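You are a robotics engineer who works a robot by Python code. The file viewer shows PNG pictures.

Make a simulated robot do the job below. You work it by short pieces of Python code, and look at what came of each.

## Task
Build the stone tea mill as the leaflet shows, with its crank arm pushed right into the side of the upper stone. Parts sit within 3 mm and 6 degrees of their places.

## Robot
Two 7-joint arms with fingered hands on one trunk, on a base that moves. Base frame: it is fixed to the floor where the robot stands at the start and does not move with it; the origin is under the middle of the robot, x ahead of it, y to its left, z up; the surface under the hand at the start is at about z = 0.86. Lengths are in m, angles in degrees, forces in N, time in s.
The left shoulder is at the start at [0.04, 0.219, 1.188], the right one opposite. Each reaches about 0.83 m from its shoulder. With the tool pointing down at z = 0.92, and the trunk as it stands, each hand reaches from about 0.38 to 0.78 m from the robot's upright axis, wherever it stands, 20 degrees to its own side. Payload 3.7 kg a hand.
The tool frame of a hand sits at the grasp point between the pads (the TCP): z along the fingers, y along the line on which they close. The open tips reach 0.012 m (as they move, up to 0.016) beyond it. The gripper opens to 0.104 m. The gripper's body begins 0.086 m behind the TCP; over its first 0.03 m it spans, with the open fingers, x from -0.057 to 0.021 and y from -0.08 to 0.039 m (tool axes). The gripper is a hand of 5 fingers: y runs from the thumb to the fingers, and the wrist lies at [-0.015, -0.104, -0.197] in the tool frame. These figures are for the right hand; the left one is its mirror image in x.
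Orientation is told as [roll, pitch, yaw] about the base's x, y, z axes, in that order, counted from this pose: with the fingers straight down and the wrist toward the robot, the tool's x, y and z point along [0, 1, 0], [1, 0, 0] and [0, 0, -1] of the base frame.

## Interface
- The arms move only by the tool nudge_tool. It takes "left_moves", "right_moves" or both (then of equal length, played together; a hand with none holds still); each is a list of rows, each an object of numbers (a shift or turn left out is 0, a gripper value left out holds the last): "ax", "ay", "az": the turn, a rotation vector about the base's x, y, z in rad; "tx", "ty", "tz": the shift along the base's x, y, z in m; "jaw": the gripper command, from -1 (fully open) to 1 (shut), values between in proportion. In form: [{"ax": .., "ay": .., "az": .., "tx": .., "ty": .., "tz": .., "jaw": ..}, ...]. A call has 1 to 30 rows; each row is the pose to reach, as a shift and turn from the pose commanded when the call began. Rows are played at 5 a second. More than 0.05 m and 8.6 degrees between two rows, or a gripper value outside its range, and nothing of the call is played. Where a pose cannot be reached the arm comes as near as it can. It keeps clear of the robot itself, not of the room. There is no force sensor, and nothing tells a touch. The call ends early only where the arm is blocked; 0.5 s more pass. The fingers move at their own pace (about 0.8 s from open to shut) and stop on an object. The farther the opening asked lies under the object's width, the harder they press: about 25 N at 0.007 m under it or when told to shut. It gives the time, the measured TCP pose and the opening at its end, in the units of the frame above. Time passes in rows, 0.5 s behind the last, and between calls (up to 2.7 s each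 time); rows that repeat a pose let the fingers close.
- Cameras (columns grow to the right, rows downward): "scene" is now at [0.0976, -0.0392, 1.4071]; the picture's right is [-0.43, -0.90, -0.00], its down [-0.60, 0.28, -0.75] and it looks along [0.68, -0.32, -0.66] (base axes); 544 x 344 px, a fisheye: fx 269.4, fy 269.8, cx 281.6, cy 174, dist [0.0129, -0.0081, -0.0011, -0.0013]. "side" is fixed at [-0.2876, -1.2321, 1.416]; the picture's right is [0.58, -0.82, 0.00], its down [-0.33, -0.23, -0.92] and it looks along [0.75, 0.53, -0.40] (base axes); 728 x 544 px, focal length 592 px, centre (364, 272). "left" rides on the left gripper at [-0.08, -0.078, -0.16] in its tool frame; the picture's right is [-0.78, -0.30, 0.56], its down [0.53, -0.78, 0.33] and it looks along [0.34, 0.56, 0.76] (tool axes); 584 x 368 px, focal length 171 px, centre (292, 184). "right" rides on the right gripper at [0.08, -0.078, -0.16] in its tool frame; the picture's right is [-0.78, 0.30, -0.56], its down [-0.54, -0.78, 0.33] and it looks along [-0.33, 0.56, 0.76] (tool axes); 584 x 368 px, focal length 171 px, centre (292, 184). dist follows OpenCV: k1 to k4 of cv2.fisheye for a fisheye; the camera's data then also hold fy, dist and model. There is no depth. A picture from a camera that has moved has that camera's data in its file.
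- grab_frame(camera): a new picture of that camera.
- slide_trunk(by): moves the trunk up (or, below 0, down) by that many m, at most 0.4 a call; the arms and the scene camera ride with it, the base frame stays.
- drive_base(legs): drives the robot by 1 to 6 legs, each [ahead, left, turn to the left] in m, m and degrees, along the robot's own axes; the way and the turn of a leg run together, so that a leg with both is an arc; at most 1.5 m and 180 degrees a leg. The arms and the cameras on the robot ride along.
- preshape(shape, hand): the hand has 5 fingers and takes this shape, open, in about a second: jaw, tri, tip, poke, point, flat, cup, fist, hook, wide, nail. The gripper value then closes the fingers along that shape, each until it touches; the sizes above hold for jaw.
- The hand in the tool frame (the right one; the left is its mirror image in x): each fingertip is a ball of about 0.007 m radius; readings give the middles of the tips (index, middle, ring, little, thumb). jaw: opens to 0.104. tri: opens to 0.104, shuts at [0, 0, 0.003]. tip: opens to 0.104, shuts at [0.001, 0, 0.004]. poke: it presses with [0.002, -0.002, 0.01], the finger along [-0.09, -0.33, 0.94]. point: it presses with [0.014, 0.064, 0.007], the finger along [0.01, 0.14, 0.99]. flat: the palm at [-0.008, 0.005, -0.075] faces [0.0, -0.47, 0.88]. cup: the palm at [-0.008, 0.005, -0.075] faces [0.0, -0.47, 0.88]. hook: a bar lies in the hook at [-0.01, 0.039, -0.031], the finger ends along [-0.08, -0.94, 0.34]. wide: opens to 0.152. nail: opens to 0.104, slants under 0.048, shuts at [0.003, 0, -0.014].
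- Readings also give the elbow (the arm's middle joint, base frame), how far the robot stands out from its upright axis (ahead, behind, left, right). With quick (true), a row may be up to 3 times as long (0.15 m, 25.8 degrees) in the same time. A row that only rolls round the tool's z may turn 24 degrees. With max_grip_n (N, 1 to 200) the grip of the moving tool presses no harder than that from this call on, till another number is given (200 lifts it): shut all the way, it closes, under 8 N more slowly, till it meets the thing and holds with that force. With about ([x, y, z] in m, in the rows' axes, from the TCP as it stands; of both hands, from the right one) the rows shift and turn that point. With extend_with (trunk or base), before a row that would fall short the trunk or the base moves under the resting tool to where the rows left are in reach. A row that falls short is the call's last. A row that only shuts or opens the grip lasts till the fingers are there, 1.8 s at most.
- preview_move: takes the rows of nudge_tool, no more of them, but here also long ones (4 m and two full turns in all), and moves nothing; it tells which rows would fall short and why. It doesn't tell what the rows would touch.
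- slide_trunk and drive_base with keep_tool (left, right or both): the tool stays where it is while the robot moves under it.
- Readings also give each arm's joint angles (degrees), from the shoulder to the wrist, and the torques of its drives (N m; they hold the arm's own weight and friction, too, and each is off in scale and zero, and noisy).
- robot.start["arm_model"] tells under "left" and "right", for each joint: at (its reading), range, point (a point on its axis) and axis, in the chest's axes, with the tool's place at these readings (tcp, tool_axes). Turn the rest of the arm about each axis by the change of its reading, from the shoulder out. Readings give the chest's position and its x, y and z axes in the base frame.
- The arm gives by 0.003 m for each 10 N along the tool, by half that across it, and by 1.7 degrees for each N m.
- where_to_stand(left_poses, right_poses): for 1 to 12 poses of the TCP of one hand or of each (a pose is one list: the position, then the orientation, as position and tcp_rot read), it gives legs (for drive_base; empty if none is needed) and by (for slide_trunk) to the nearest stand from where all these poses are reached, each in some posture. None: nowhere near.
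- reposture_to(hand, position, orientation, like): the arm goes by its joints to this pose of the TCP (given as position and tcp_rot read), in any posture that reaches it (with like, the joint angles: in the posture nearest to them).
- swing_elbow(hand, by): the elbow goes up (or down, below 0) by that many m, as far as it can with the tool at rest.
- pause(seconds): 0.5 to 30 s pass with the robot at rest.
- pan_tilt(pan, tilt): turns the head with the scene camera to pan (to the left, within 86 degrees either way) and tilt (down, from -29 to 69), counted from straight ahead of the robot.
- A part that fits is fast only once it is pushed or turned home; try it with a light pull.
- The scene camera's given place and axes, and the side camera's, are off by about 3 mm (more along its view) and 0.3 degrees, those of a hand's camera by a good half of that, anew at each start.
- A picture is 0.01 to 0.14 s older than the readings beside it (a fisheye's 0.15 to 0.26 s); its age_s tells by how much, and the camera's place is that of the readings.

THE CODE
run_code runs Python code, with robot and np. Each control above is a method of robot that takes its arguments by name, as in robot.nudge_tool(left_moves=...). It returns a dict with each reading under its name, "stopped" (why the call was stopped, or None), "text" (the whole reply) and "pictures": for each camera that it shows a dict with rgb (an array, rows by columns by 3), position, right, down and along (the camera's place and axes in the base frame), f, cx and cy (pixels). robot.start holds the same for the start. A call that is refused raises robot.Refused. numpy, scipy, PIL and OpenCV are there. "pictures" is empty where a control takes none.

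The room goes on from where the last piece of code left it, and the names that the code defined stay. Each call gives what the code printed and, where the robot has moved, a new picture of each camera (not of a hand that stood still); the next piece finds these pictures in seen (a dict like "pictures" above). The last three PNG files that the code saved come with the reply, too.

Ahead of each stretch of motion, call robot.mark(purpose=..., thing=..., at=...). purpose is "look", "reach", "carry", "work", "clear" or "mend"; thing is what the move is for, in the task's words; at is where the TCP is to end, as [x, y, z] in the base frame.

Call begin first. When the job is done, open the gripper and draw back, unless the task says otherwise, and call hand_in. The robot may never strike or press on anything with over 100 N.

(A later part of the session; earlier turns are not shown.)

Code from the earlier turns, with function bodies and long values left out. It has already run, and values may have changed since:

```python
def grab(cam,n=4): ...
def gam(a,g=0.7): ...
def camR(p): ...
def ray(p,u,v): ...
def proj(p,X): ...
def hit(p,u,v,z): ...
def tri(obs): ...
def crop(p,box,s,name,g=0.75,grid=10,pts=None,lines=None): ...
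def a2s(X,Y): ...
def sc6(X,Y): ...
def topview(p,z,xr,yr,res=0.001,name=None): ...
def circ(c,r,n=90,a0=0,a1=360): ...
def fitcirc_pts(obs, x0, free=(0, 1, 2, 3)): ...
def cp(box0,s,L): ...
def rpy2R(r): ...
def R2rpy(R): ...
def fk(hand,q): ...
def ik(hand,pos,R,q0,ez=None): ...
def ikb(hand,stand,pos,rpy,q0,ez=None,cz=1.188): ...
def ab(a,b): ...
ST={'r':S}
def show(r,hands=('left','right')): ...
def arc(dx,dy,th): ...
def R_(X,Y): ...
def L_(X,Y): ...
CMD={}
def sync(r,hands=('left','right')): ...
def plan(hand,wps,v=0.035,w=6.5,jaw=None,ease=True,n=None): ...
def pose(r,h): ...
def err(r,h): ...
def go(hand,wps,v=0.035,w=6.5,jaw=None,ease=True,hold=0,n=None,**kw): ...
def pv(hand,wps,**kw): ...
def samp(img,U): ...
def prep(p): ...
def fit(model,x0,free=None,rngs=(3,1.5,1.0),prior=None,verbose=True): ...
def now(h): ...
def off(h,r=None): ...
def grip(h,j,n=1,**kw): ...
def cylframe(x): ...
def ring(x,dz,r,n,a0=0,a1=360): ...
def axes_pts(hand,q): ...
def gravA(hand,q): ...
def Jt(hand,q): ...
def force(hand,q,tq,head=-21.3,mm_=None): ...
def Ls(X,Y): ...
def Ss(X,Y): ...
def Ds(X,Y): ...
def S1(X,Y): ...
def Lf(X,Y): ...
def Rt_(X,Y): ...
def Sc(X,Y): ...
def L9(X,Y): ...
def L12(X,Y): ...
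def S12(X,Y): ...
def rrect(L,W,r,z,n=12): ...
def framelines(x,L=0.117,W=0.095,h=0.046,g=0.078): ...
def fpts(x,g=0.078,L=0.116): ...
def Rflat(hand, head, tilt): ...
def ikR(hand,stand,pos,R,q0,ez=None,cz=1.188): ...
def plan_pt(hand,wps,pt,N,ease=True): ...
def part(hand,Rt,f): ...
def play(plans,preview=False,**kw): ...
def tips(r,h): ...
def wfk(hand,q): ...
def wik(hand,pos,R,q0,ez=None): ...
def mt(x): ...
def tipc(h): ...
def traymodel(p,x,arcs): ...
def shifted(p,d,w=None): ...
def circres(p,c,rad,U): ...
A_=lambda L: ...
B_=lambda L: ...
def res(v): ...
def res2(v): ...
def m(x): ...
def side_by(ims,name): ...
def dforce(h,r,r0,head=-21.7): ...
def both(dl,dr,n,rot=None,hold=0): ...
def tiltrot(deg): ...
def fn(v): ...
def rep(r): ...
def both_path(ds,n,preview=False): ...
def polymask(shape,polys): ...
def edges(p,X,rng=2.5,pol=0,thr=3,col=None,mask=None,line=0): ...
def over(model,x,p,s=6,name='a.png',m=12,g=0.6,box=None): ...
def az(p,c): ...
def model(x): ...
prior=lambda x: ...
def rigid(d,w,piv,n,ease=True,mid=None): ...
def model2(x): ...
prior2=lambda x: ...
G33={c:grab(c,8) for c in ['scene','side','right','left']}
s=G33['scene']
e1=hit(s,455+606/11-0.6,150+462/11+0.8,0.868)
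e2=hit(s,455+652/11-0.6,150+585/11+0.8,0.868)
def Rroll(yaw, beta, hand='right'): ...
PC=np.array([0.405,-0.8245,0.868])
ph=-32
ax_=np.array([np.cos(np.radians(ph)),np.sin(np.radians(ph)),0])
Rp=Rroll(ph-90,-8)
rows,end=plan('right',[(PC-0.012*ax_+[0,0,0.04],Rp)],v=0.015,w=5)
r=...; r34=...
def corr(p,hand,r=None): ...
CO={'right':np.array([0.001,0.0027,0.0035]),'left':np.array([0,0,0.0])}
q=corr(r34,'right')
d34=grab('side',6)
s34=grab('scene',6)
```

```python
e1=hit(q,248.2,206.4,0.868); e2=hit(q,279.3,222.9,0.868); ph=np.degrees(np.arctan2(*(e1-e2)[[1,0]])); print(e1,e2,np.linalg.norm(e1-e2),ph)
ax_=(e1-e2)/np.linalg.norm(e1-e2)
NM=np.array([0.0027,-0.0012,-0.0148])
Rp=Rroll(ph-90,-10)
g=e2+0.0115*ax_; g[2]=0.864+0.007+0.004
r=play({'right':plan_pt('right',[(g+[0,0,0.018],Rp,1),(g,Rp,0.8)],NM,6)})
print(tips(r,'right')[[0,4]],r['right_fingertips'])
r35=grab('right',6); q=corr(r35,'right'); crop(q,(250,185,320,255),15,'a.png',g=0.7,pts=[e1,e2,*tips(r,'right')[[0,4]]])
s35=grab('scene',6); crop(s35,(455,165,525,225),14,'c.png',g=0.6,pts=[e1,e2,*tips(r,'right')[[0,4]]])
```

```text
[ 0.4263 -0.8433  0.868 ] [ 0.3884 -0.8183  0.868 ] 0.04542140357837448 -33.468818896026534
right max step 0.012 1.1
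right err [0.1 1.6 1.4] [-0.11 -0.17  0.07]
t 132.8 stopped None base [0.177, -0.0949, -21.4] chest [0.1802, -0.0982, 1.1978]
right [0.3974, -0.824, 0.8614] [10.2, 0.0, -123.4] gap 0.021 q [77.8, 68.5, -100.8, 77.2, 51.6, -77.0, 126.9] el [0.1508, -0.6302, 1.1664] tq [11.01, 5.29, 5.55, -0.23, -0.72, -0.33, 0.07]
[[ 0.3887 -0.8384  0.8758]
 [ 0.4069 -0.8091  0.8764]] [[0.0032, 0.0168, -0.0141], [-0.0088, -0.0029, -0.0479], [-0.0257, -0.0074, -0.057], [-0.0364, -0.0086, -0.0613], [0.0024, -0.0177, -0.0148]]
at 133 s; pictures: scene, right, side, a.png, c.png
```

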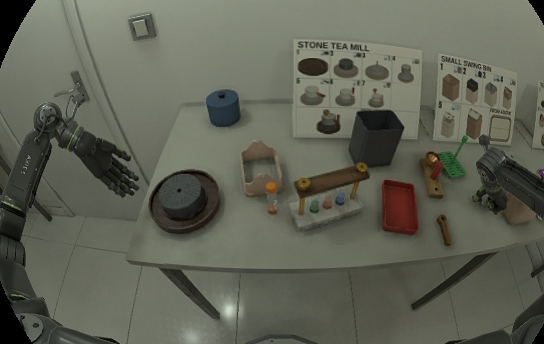

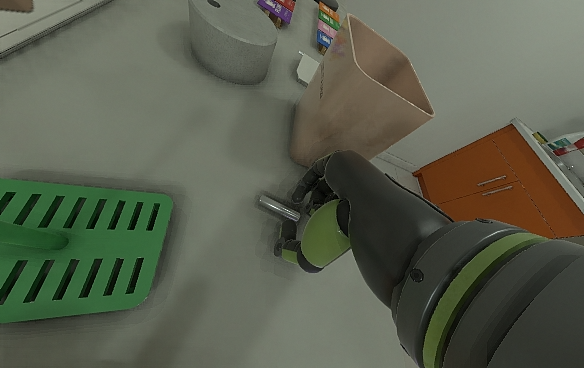

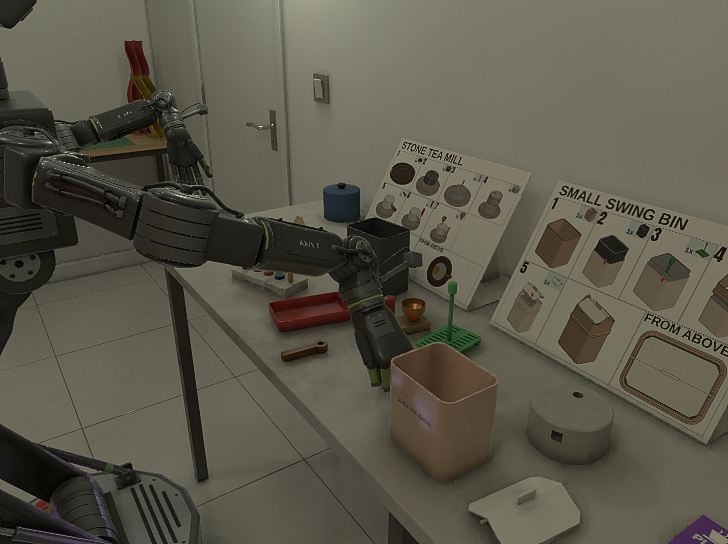

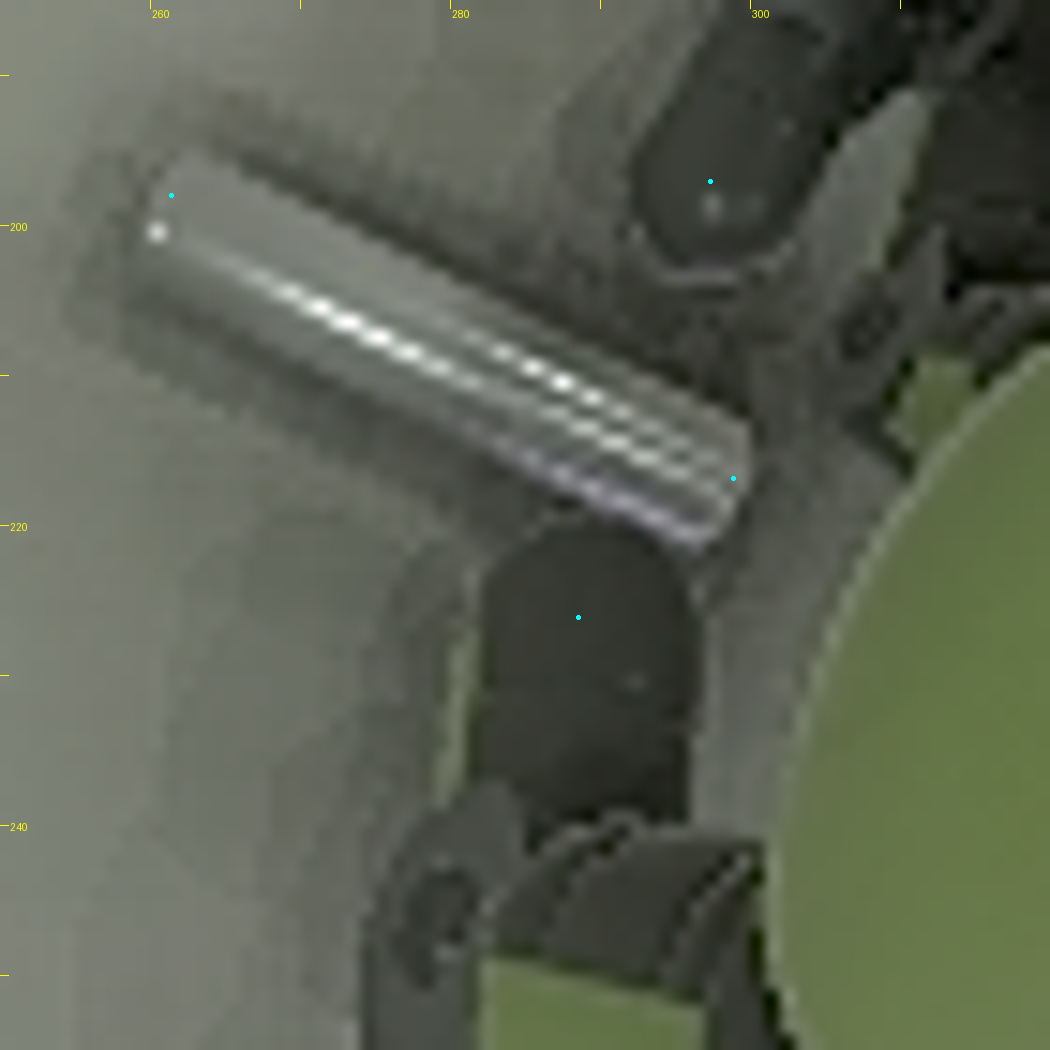

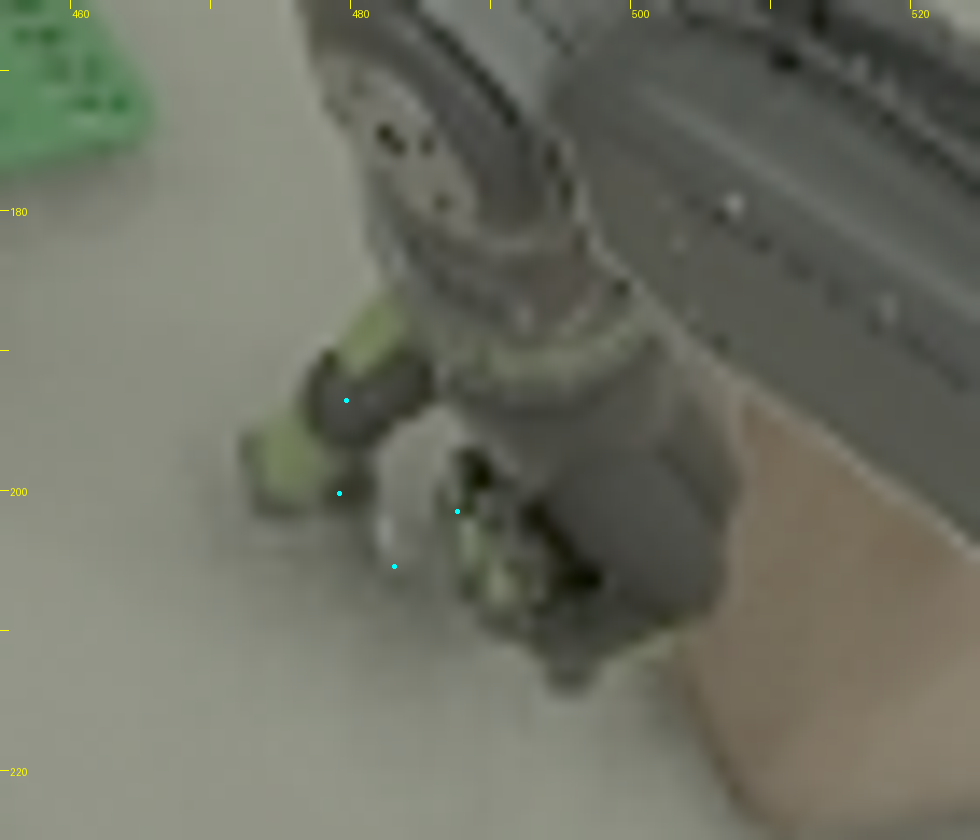

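```python
pr=grab('right',3); ps=grab('scene',3); psd=grab('side',3)
r=ST['r']; show(r); print(tips(r,'right'), r['right_fingertips'])
prc=corr(pr,'right')
crop(prc,(0,0,584,368),2,'a.png',pts=[e1,e2]+list(tips(r,'right')))
crop(ps,(0,0,544,344),2,'b.png')
crop(psd,(0,0,728,544),1.5,'c.png')
```

```text
t 132.8 stopped None base [0.177, -0.0949, -21.4] chest [0.1802, -0.0982, 1.1978]
left [0.7411, 0.0235, 1.0358] [-10.7, 77.7, 62.2] gap 0.0001 q [45.0, 62.4, -27.4, 82.0, -72.7, 95.0, -73.6] el [0.5115, 0.3058, 1.1019] tq [7.29, 12.3, 3.91, 1.64, 0.79, -0.13, -0.07]
right [0.3974, -0.824, 0.8614] [10.2, 0.0, -123.4] gap 0.021 q [77.8, 68.5, -100.8, 77.2, 51.6, -77.0, 126.9] el [0.1508, -0.6302, 1.1664] tq [11.01, 5.29, 5.55, -0.23, -0.72, -0.33, 0.07]
[[ 0.3887 -0.8384  0.8758]
 [ 0.3847 -0.8121  0.907 ]
 [ 0.3719 -0.7983  0.9129]
 [ 0.3632 -0.7911  0.9153]
 [ 0.4069 -0.8091  0.8764]] [[0.0032, 0.0168, -0.0141], [-0.0088, -0.0029, -0.0479], [-0.0257, -0.0074, -0.057], [-0.0364, -0.0086, -0.0613], [0.0024, -0.0177, -0.0148]]
at 133 s; pictures: a.png, b.png, c.png
```

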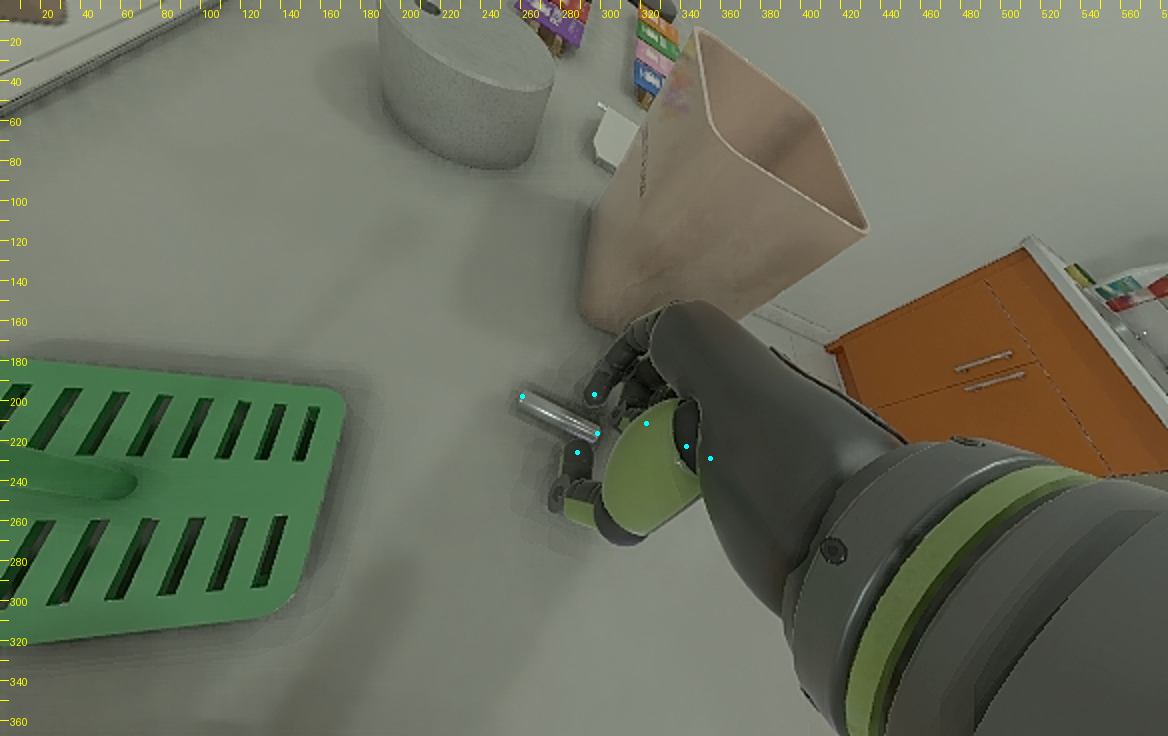

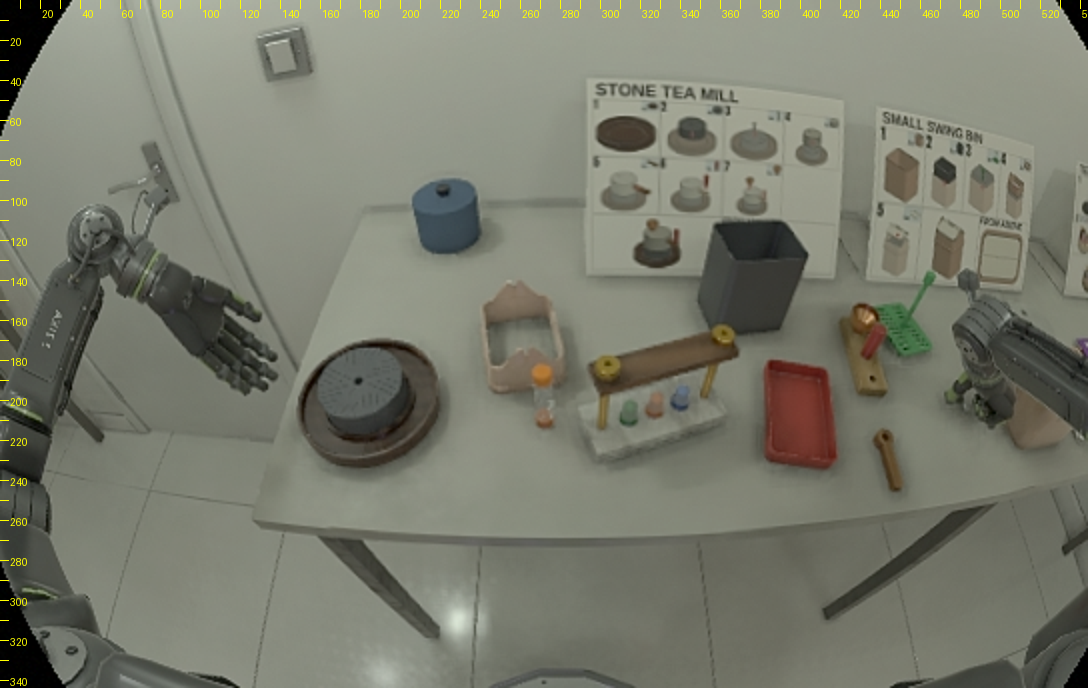

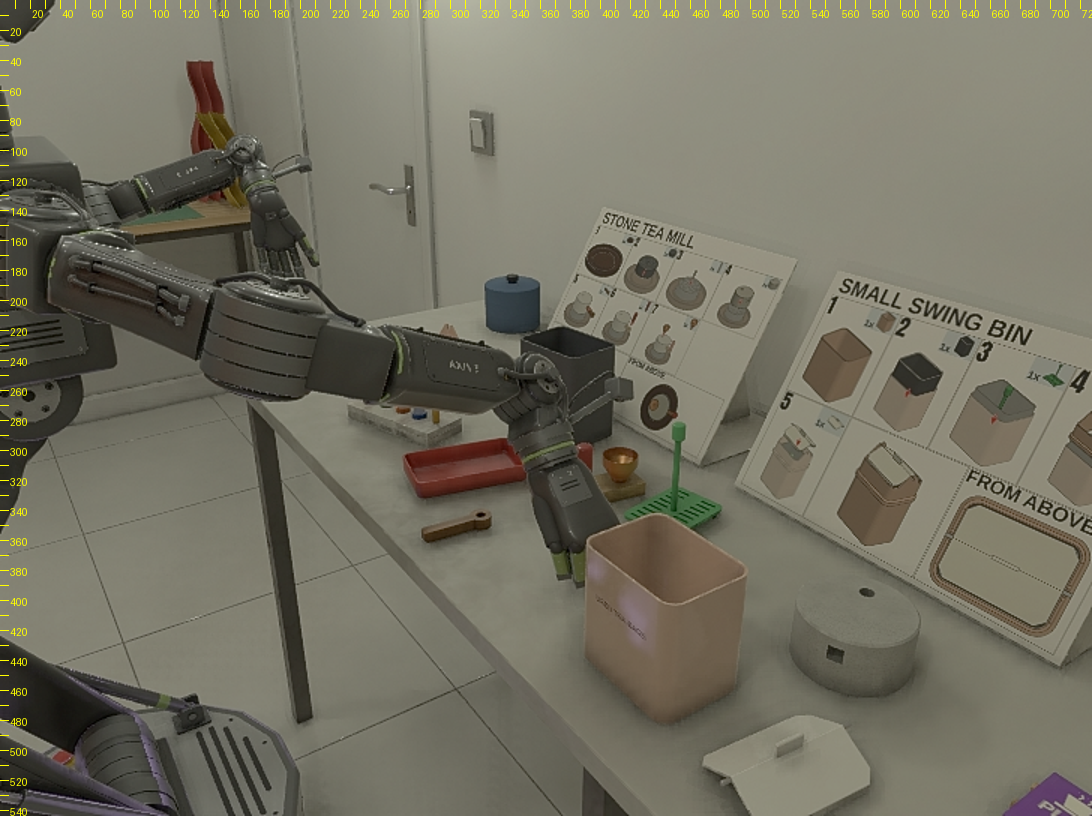

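```python
robot.mark(purpose="mend",thing="steel pin",at=[0.397,-0.8256,0.8545])
r0=ST['r']
p0=CMD['right'][0].copy()
r=go('right',[(p0+[0,0,-0.0052],None)],n=2)
print(tips(r,'right')[[0,4]], np.array(r['right_fingertips'])[[0,4]])
print(dforce('right',r,r0))
pr=corr(r['pictures']['right'],'right') if r['pictures'] else corr(grab('right',2),'right')
crop(pr,(240,160,350,260),8,'a.png',pts=[e1,e2]+list(tips(r,'right')[[0,4]]))
```

```text
rows 2 err mm/deg [-0.8 -0.1  0.9] [-0.06 -0.08  0.07]
t 133.4 stopped None base [0.177, -0.0949, -21.4] chest [0.1803, -0.0983, 1.1978]
right [0.3965, -0.8257, 0.8557] [10.1, 0.0, -123.4] gap 0.021 q [77.0, 68.0, -100.9, 76.3, 51.6, -76.2, 127.1] el [0.1538, -0.6307, 1.1623] tq [10.92, 4.98, 5.34, -0.32, -0.81, -0.16, 0.15]
[[ 0.3878 -0.8401  0.8701]
 [ 0.406  -0.8108  0.8707]] [[ 0.0032  0.0168 -0.0141]
 [ 0.0024 -0.0177 -0.0148]]
(array([-0.6,  0.6,  0.6]), array([-0.07, -0.34, -0.14, -0.02, -0.06,  0.01,  0.11]))
at 133 s; pictures: scene, right, side, a.png
```

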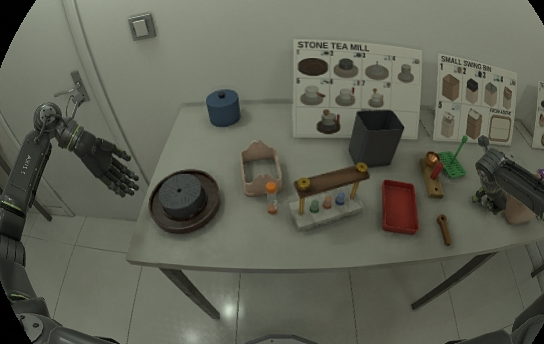

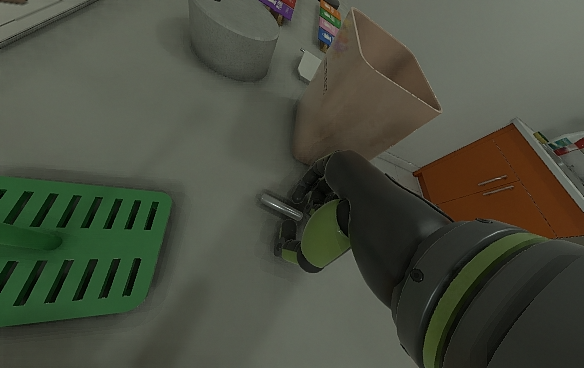

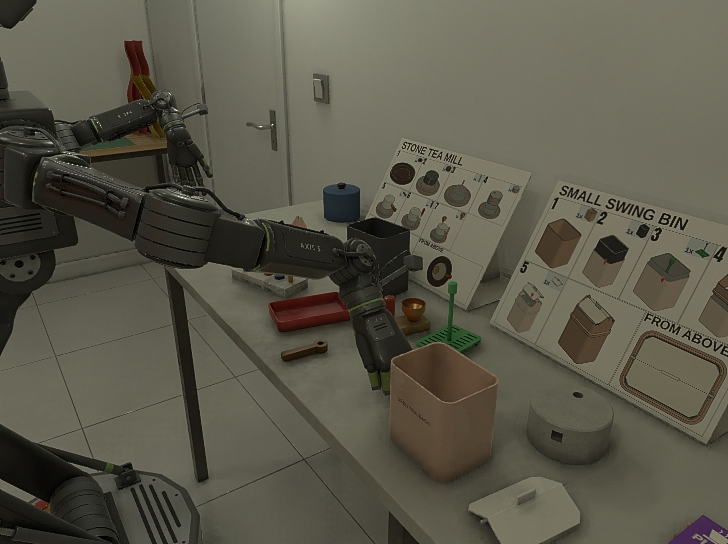

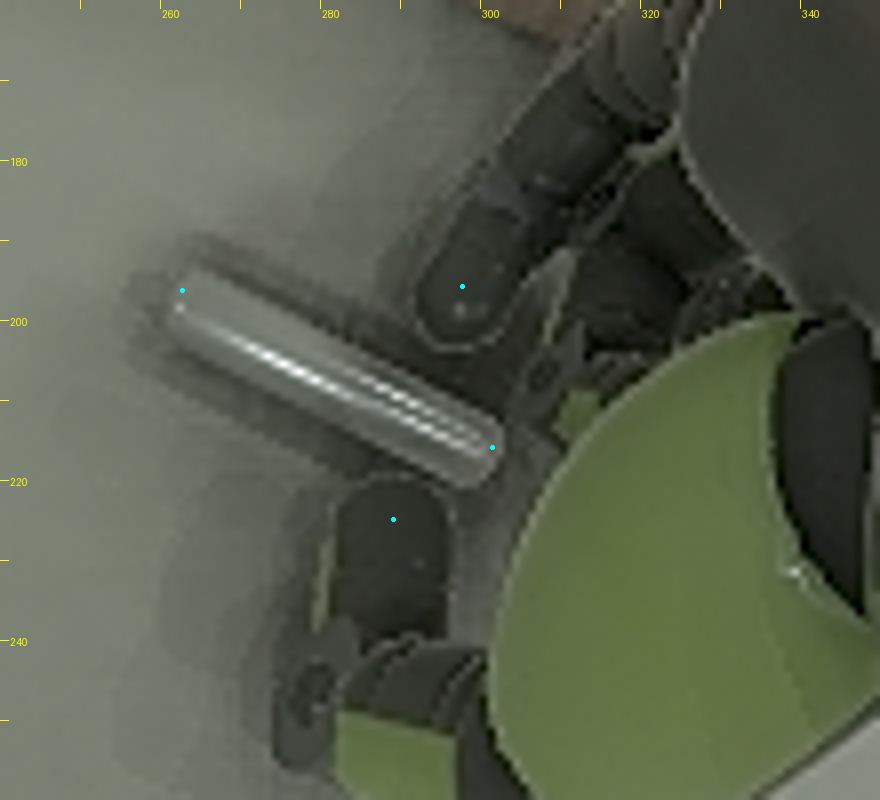

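```python
p0=CMD['right'][0].copy(); r1=r
r=go('right',[(p0+[0,0,-0.0022],None)],n=1)
print(tips(r,'right')[[0,4]], np.array(r['right_fingertips'])[[0,4]])
print(dforce('right',r,r0))
pr=corr(grab('right',2),'right')
crop(pr,(240,160,350,260),8,'a.png',pts=[e1,e2]+list(tips(r,'right')[[0,4]]))
```

```text
rows 1 err mm/deg [0.4 0.2 1.1] [-0.06 -0.08  0.07]
t 134.0 stopped None base [0.177, -0.0949, -21.4] chest [0.1804, -0.0983, 1.1978]
right [0.3977, -0.8254, 0.8537] [10.1, 0.0, -123.4] gap 0.021 q [76.8, 67.8, -100.9, 75.9, 51.5, -75.9, 127.2] el [0.1554, -0.6335, 1.1644] tq [10.66, 5.64, 5.07, -0.16, -0.79, -0.18, 0.13]
[[ 0.389  -0.8398  0.8681]
 [ 0.4072 -0.8105  0.8687]] [[ 0.0032  0.0168 -0.0141]
 [ 0.0024 -0.0177 -0.0148]]
(array([-0.4,  1. ,  1.1]), array([-0.1 ,  0.07, -0.22,  0.28, -0.08,  0.01,  0.08]))
at 134 s; pictures: scene, side, a.png
```

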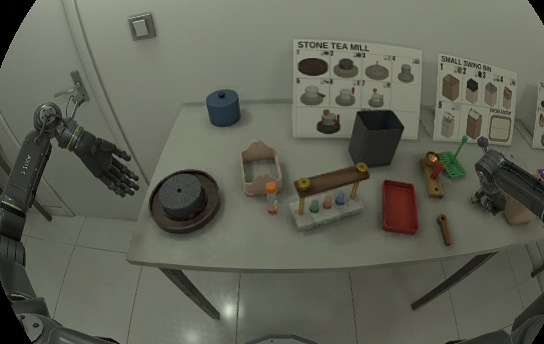

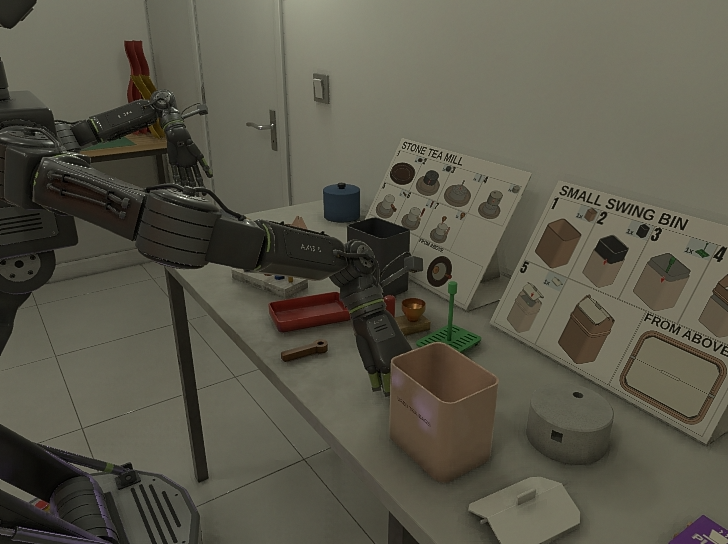

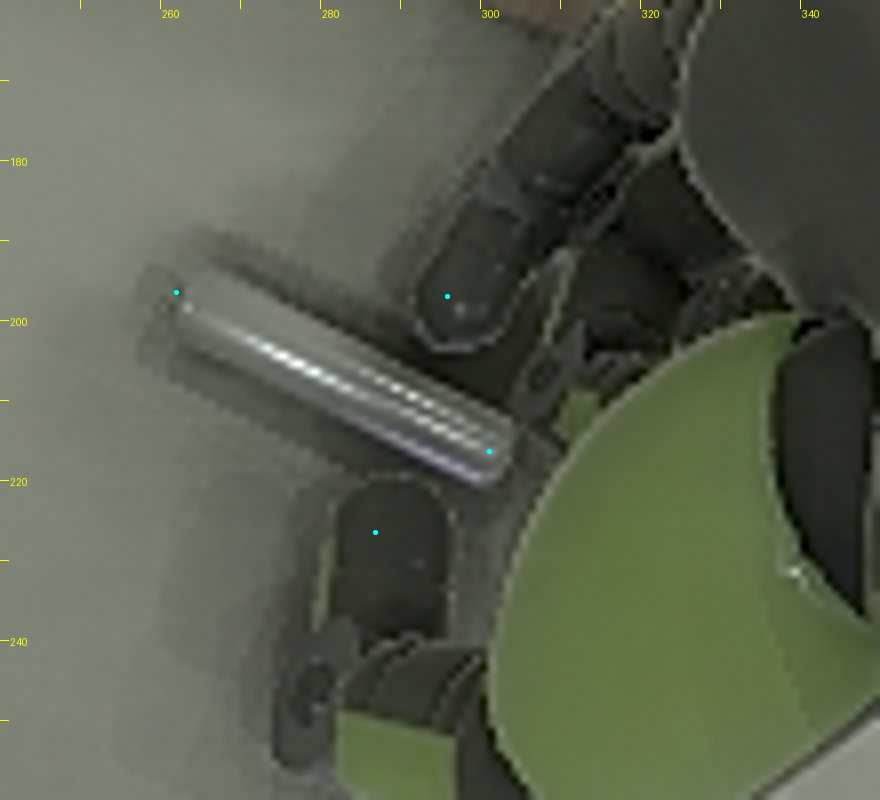

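```python
p0=CMD['right'][0].copy(); r1=r
r=go('right',[(p0+[0,0,-0.0025],None)],n=1)
print(tips(r,'right')[[0,4]], np.array(r['right_fingertips'])[[0,4]])
print(dforce('right',r,r0))
pr=corr(grab('right',2),'right')
crop(pr,(240,160,350,260),8,'a.png',pts=[e1,e2]+list(tips(r,'right')[[0,4]]))
```

```text
rows 1 err mm/deg [0.2 0.6 1.9] [-0.08 -0.31 -0.03]
t 134.6 stopped None base [0.177, -0.0949, -21.4] chest [0.1785, -0.097, 1.1989]
right [0.3975, -0.825, 0.852] [10.3, 0.1, -123.5] gap 0.0212 q [76.5, 67.7, -100.8, 75.8, 51.4, -75.7, 127.4] el [0.1539, -0.6301, 1.1624] tq [9.36, 4.1, 4.43, 0.22, -0.13, -0.1, 0.01]
[[ 0.3887 -0.8394  0.8664]
 [ 0.4069 -0.8093  0.8682]] [[ 0.0032  0.0168 -0.0141]
 [ 0.0021 -0.0183 -0.0161]]
(array([ 0. , -0.3,  3.3]), array([-0.37, -0.89, -0.43,  0.07, -0.1 , -0.05, -0.09]))
at 135 s; pictures: scene, side, a.png
```

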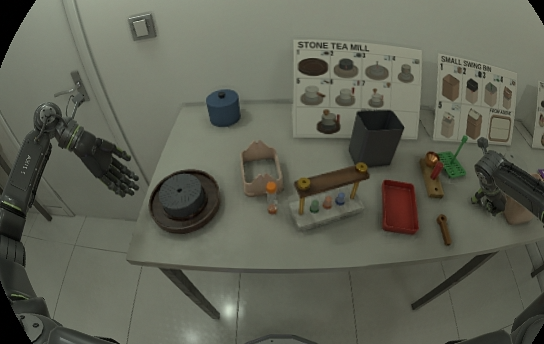

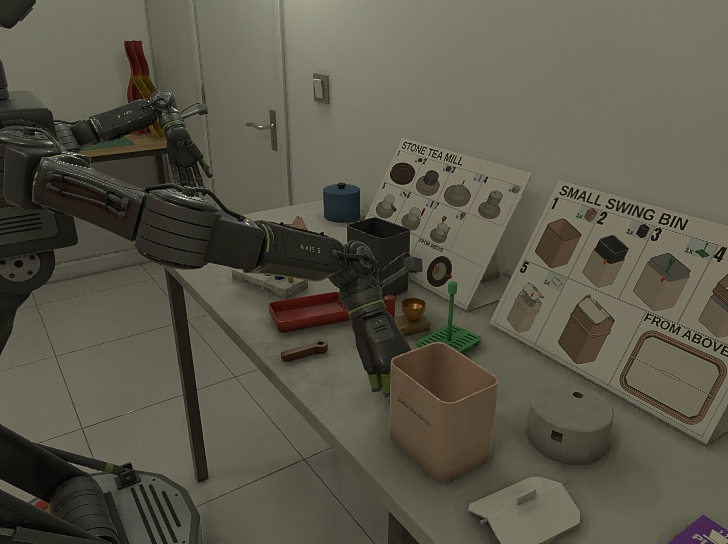

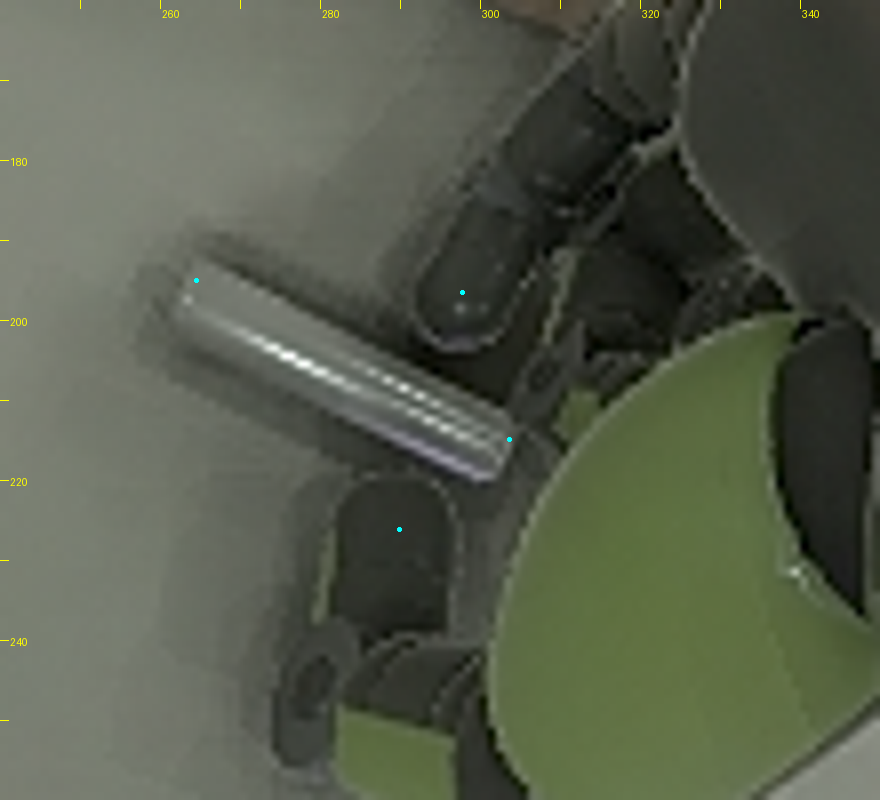

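```python
r=grip('right',1,max_grip_n=5)
print(tips(r,'right')[[0,4]])
print(dforce('right',r,r0))
pr=corr(grab('right',2),'right')
crop(pr,(240,160,350,260),8,'a.png',pts=[e1,e2]+list(tips(r,'right')[[0,4]]))
```

```text
err [1.6 1.9 2.9] [ 0.   -0.36 -0.03]
t 135.3 stopped None base [0.177, -0.0948, -21.4] chest [0.1787, -0.0967, 1.1989]
right [0.3989, -0.8237, 0.853] [10.3, 0.2, -123.5] gap 0.0094 q [76.6, 67.6, -100.8, 75.8, 51.5, -75.7, 127.4] el [0.1539, -0.6301, 1.1624] tq [8.68, 4.74, 4.17, -0.51, -0.36, -0.09, 0.05]
[[0.0038, 0.0093, -0.0142], [-0.0088, -0.0029, -0.0479], [-0.0257, -0.0074, -0.057], [-0.0364, -0.0086, -0.0613], [0.003, -0.0138, -0.0143]]
[[ 0.3947 -0.8322  0.8676]
 [ 0.4068 -0.8125  0.8677]]
(array([-0.2,  2.1,  4.4]), array([-0.7 , -1.1 , -0.33,  0.04, -0.14, -0.05, -0.03]))
at 135 s; pictures: scene, right, side, a.png
```

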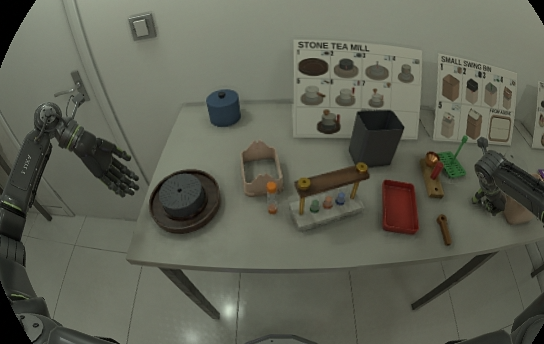

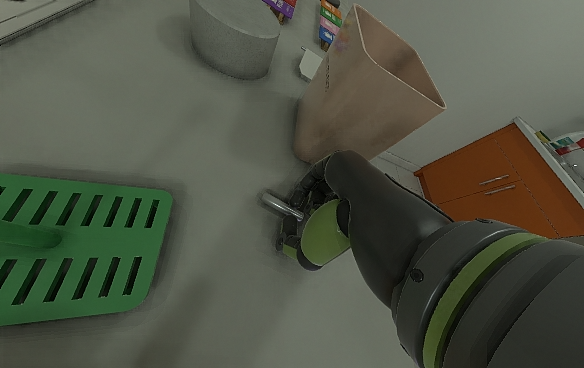

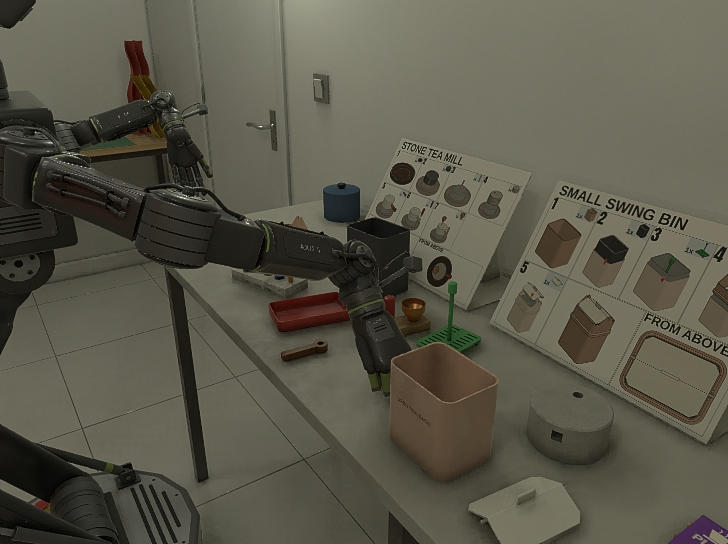

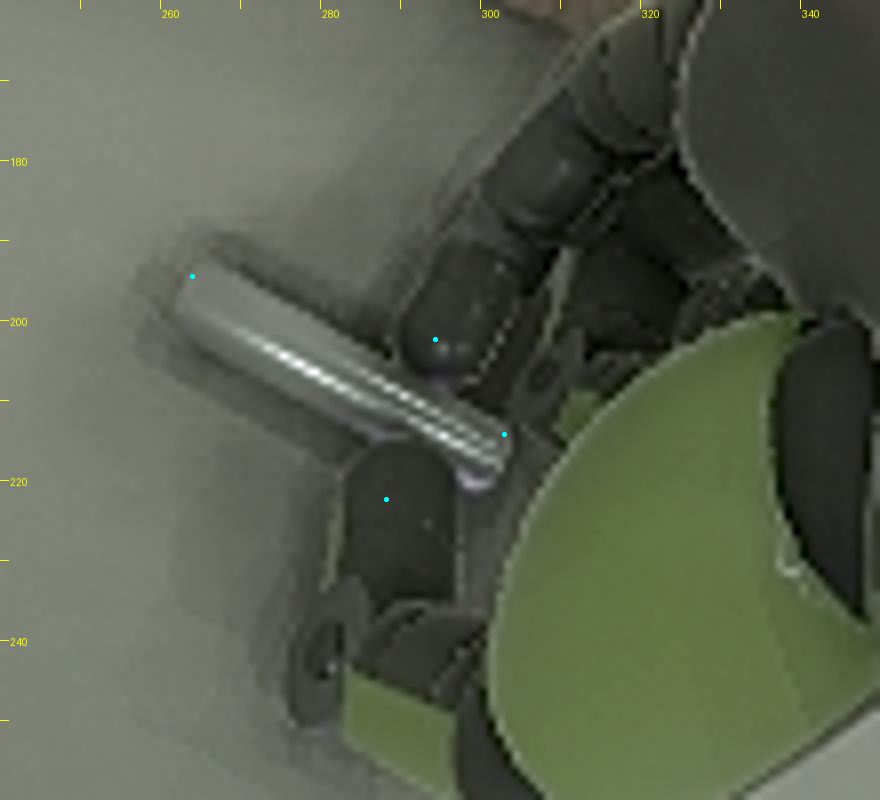

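```python
robot.mark(purpose="carry",thing="steel pin",at=[0.397,-0.8256,0.885])
p0=CMD['right'][0].copy()
r=go('right',[(p0+[0,0,0.032],None)],n=4,ease=False)
print(np.array(r['right_fingertips'])[[0,4]])
pr=corr(grab('right',2),'right')
crop(pr,(240,160,350,260),8,'a.png',pts=list(tips(r,'right')[[0,4]]))
```

```text
rows 4 err mm/deg [-0.3  0.8  0.2] [-0.03 -0.22  0.07]
t 137.3 stopped None base [0.177, -0.0949, -21.4] chest [0.1788, -0.0979, 1.1986]
right [0.397, -0.8248, 0.8823] [10.2, 0.1, -123.4] gap 0.0037 q [79.4, 69.9, -98.9, 78.7, 51.6, -79.7, 124.8] el [0.1442, -0.6342, 1.1721] tq [10.4, 4.17, 5.53, -0.7, -0.79, -0.09, 0.09]
[[ 0.0038  0.0084 -0.0128]
 [ 0.0024 -0.0117 -0.0157]]
at 137 s; pictures: scene, right, side, a.png
```

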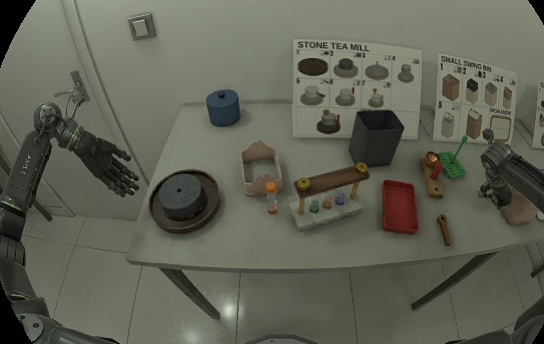

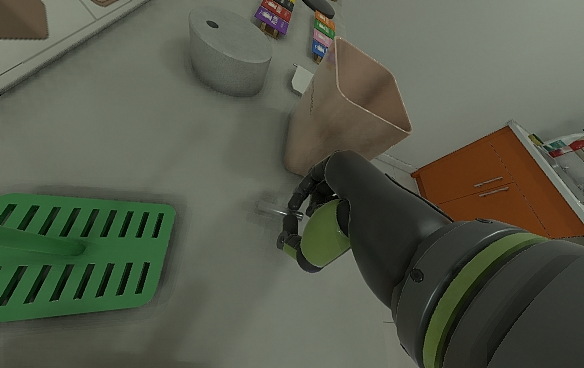

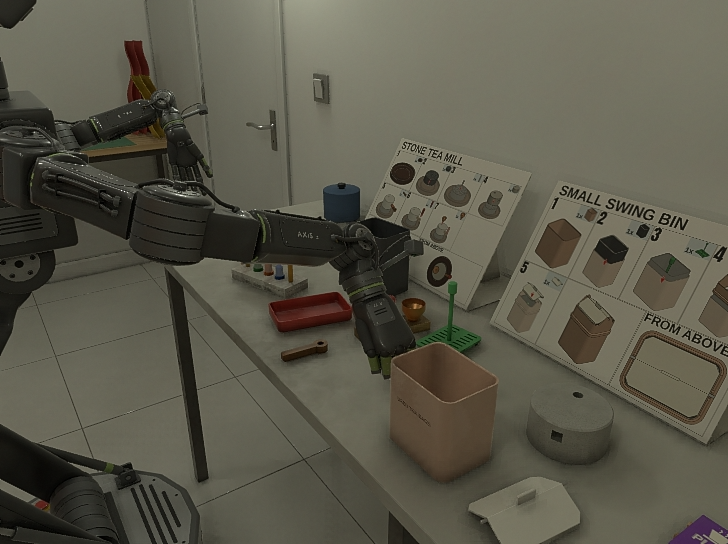

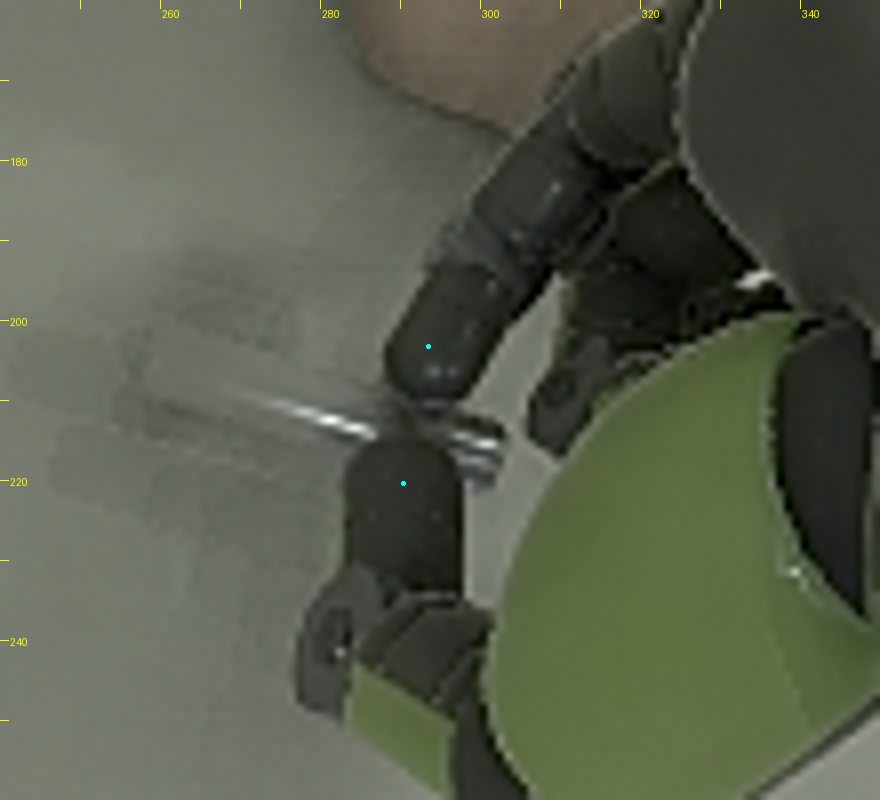

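```python
pr=corr(grab('right',8),'right'); ps=grab('scene',6); psd=grab('side',6)
def stretch(p,box,s,lo=None,hi=None,name=None,pts=None,lines=None):
    a=p['rgb'].astype(float); sub=a[box[1]:box[3],box[0]:box[2]]
    lo=np.percentile(sub,2) if lo is None else lo; hi=np.percentile(sub,99) if hi is None else hi
    q=dict(p); q['rgb']=np.clip((a-lo)/(hi-lo)*255,0,255).astype(np.uint8)
    return crop(q,box,s,name,g=1.0,pts=pts,lines=lines)
stretch(pr,(245,180,320,240),14,40,130,'a.png')
T=tips(r,'right'); M=(T[0]+T[4])/2
u=proj(ps,M); print(u); stretch(ps,(int(u[0]-30),int(u[1]-30),int(u[0]+30),int(u[1]+30)),14,name='b.png',pts=[T[0],T[4]])
u=proj(psd,M); print(u); stretch(psd,(int(u[0]-40),int(u[1]-40),int(u[0]+40),int(u[1]+40)),11,name='c.png',pts=[T[0],T[4]])
```

```text
[486.9024 196.4629]
[404.2731 370.493 ]
at 137 s; pictures: a.png, b.png, c.png
```

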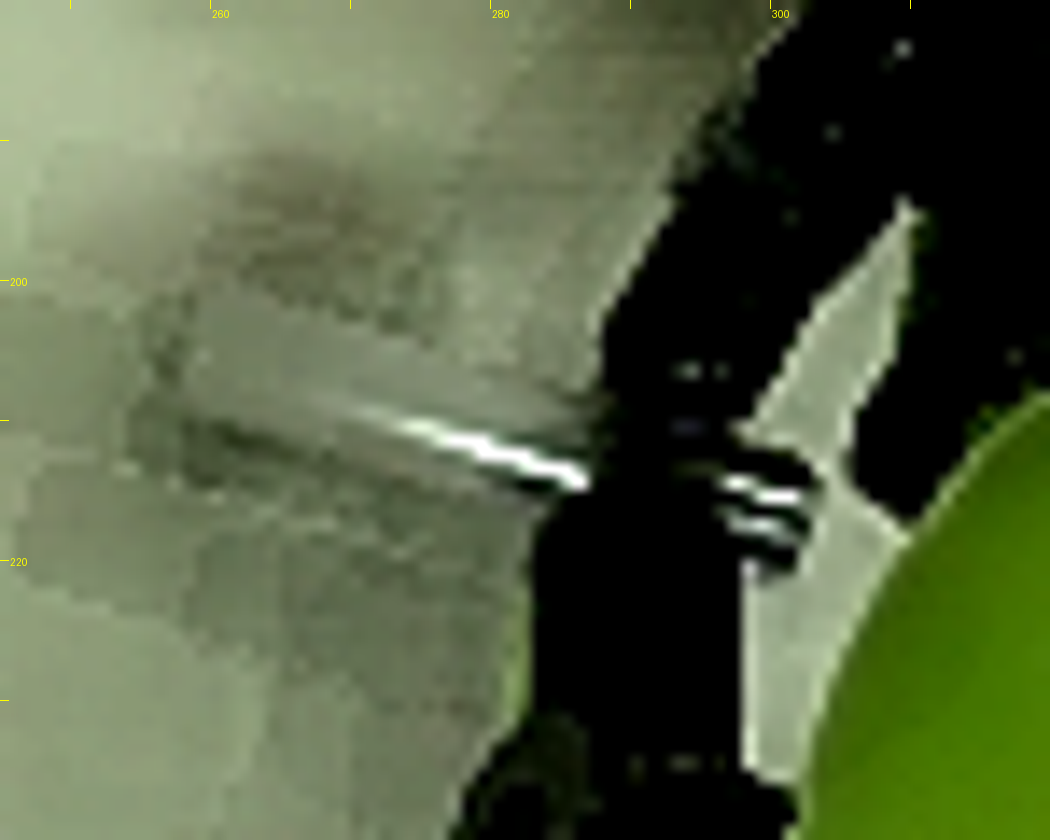

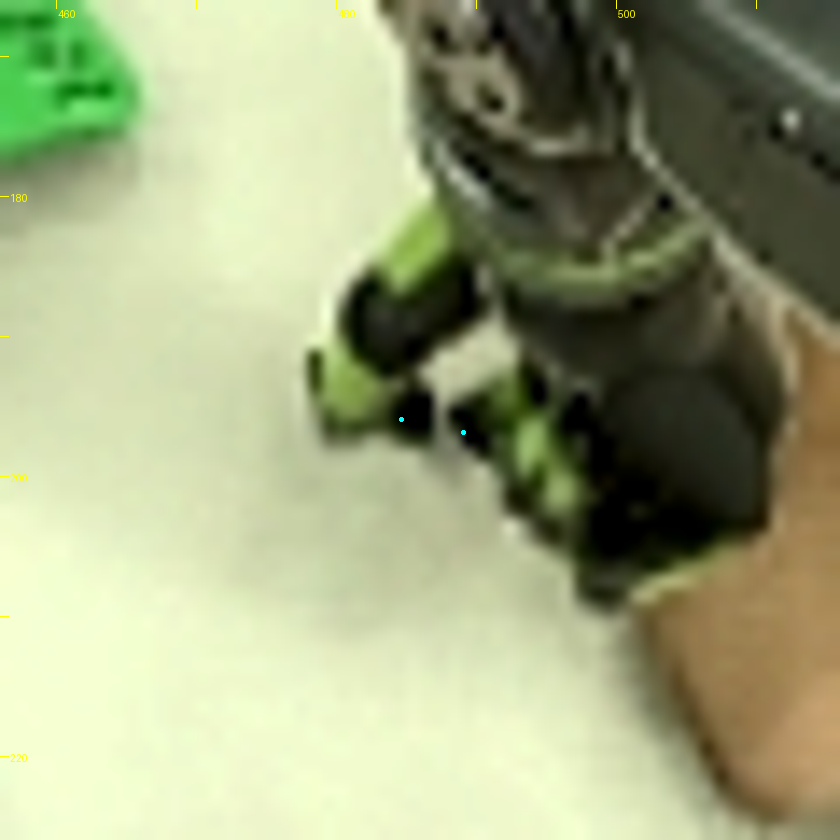

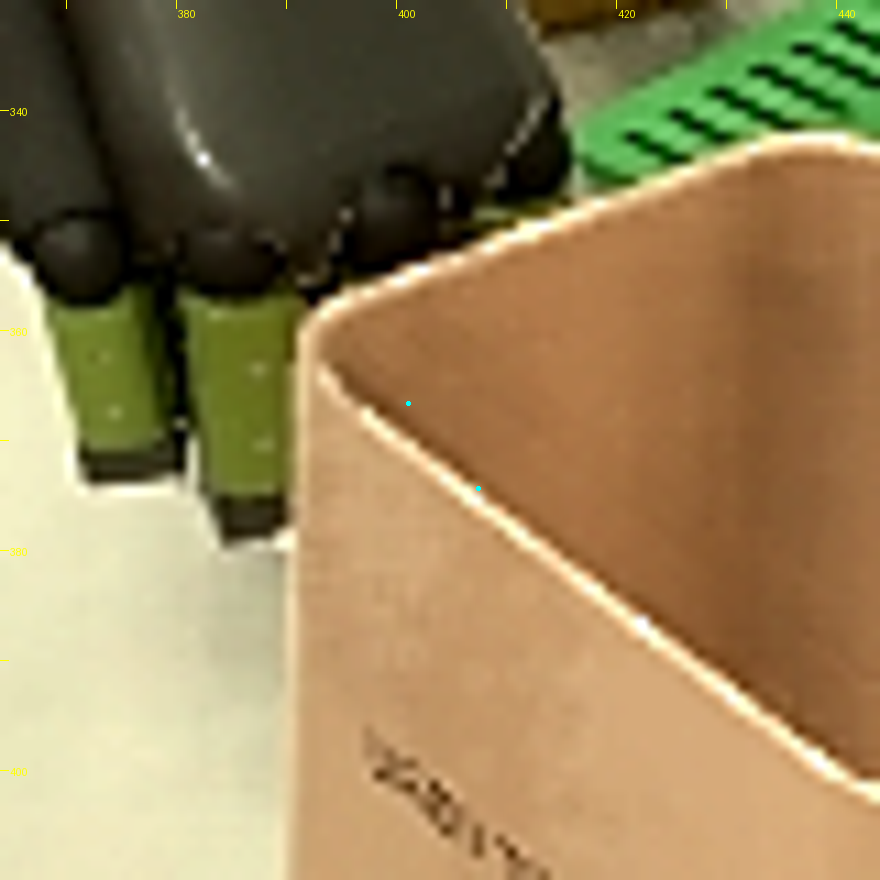

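```python
p_,R_=pose(r,'right')
def totool(X): return (np.array(X)-p_)@R_
cam_t=totool(pr['position']); print('cam in tool',cam_t)
def rayt(u,v): return ray(pr,u,v)@R_
ft=np.array(r['right_fingertips']); Mt=(ft[0]+ft[4])/2; print('mid',Mt)
for nm,(uf,vf),(un,vn) in [('table',(263,196.3),(303,216.5)),('now',(258.3,205.2),(302.3,216.8))]:
    df,dn=rayt(uf,vf),rayt(un,vn)
    print(nm,df,dn)
    for tn in np.arange(0.176,0.196,0.004):
        N_=cam_t+dn*tn
        b=df@(cam_t-N_); c=(cam_t-N_)@(cam_t-N_)-0.0455**2; disc=b*b-c
        if disc<0: print(tn,'none',disc); continue
        for sg in (-1,1):
            F_=cam_t+df*(-b+sg*np.sqrt(disc)); a_=(F_-N_)/0.0455
            k=(Mt-N_)@a_; print(round(tn,3),sg,'near',N_.round(4),'dir',a_.round(2),'grip at',round(k,4),'offset from mid',(N_+k*a_-Mt).round(4))
```

```text
cam in tool [ 0.0771 -0.0772 -0.157 ]
mid [ 0.0031 -0.0017 -0.0142]
table [-0.2391  0.4427  0.8642] [-0.4777  0.4186  0.7724]
0.176 -1 near [-0.007  -0.0035 -0.0211] dir [ 0.99 -0.04  0.09] grip at 0.0106 offset from mid [ 0.0005 -0.0023 -0.0058]
0.176 1 near [-0.007  -0.0035 -0.0211] dir [0.91 0.11 0.39] grip at 0.0121 offset from mid [ 0.001  -0.0005 -0.0021]
0.18 none -3.0015667637089266e-05
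0.184 none -0.00012439797665188962
0.188 none -0.00022085462212856344
0.192 none -0.0003193856040670934
0.196 none -0.00041999092246748637
now [-0.2431  0.3912  0.8876] [-0.4754  0.416   0.7752]
0.176 -1 near [-0.0066 -0.004  -0.0206] dir [ 0.96 -0.19  0.23] grip at 0.0102 offset from mid [ 0.0001 -0.0042 -0.004 ]
0.176 1 near [-0.0066 -0.004  -0.0206] dir [ 0.91 -0.11  0.41] grip at 0.0111 offset from mid [ 0.0004 -0.0035 -0.0018]
0.18 none -7.260047488106755e-05
0.184 none -0.00016889647153003895
0.188 none -0.00026730886370976426
0.192 none -0.0003678376514202261
0.196 none -0.0004704828346614523
at 137 s; pictures: none, as the robot has not moved
```

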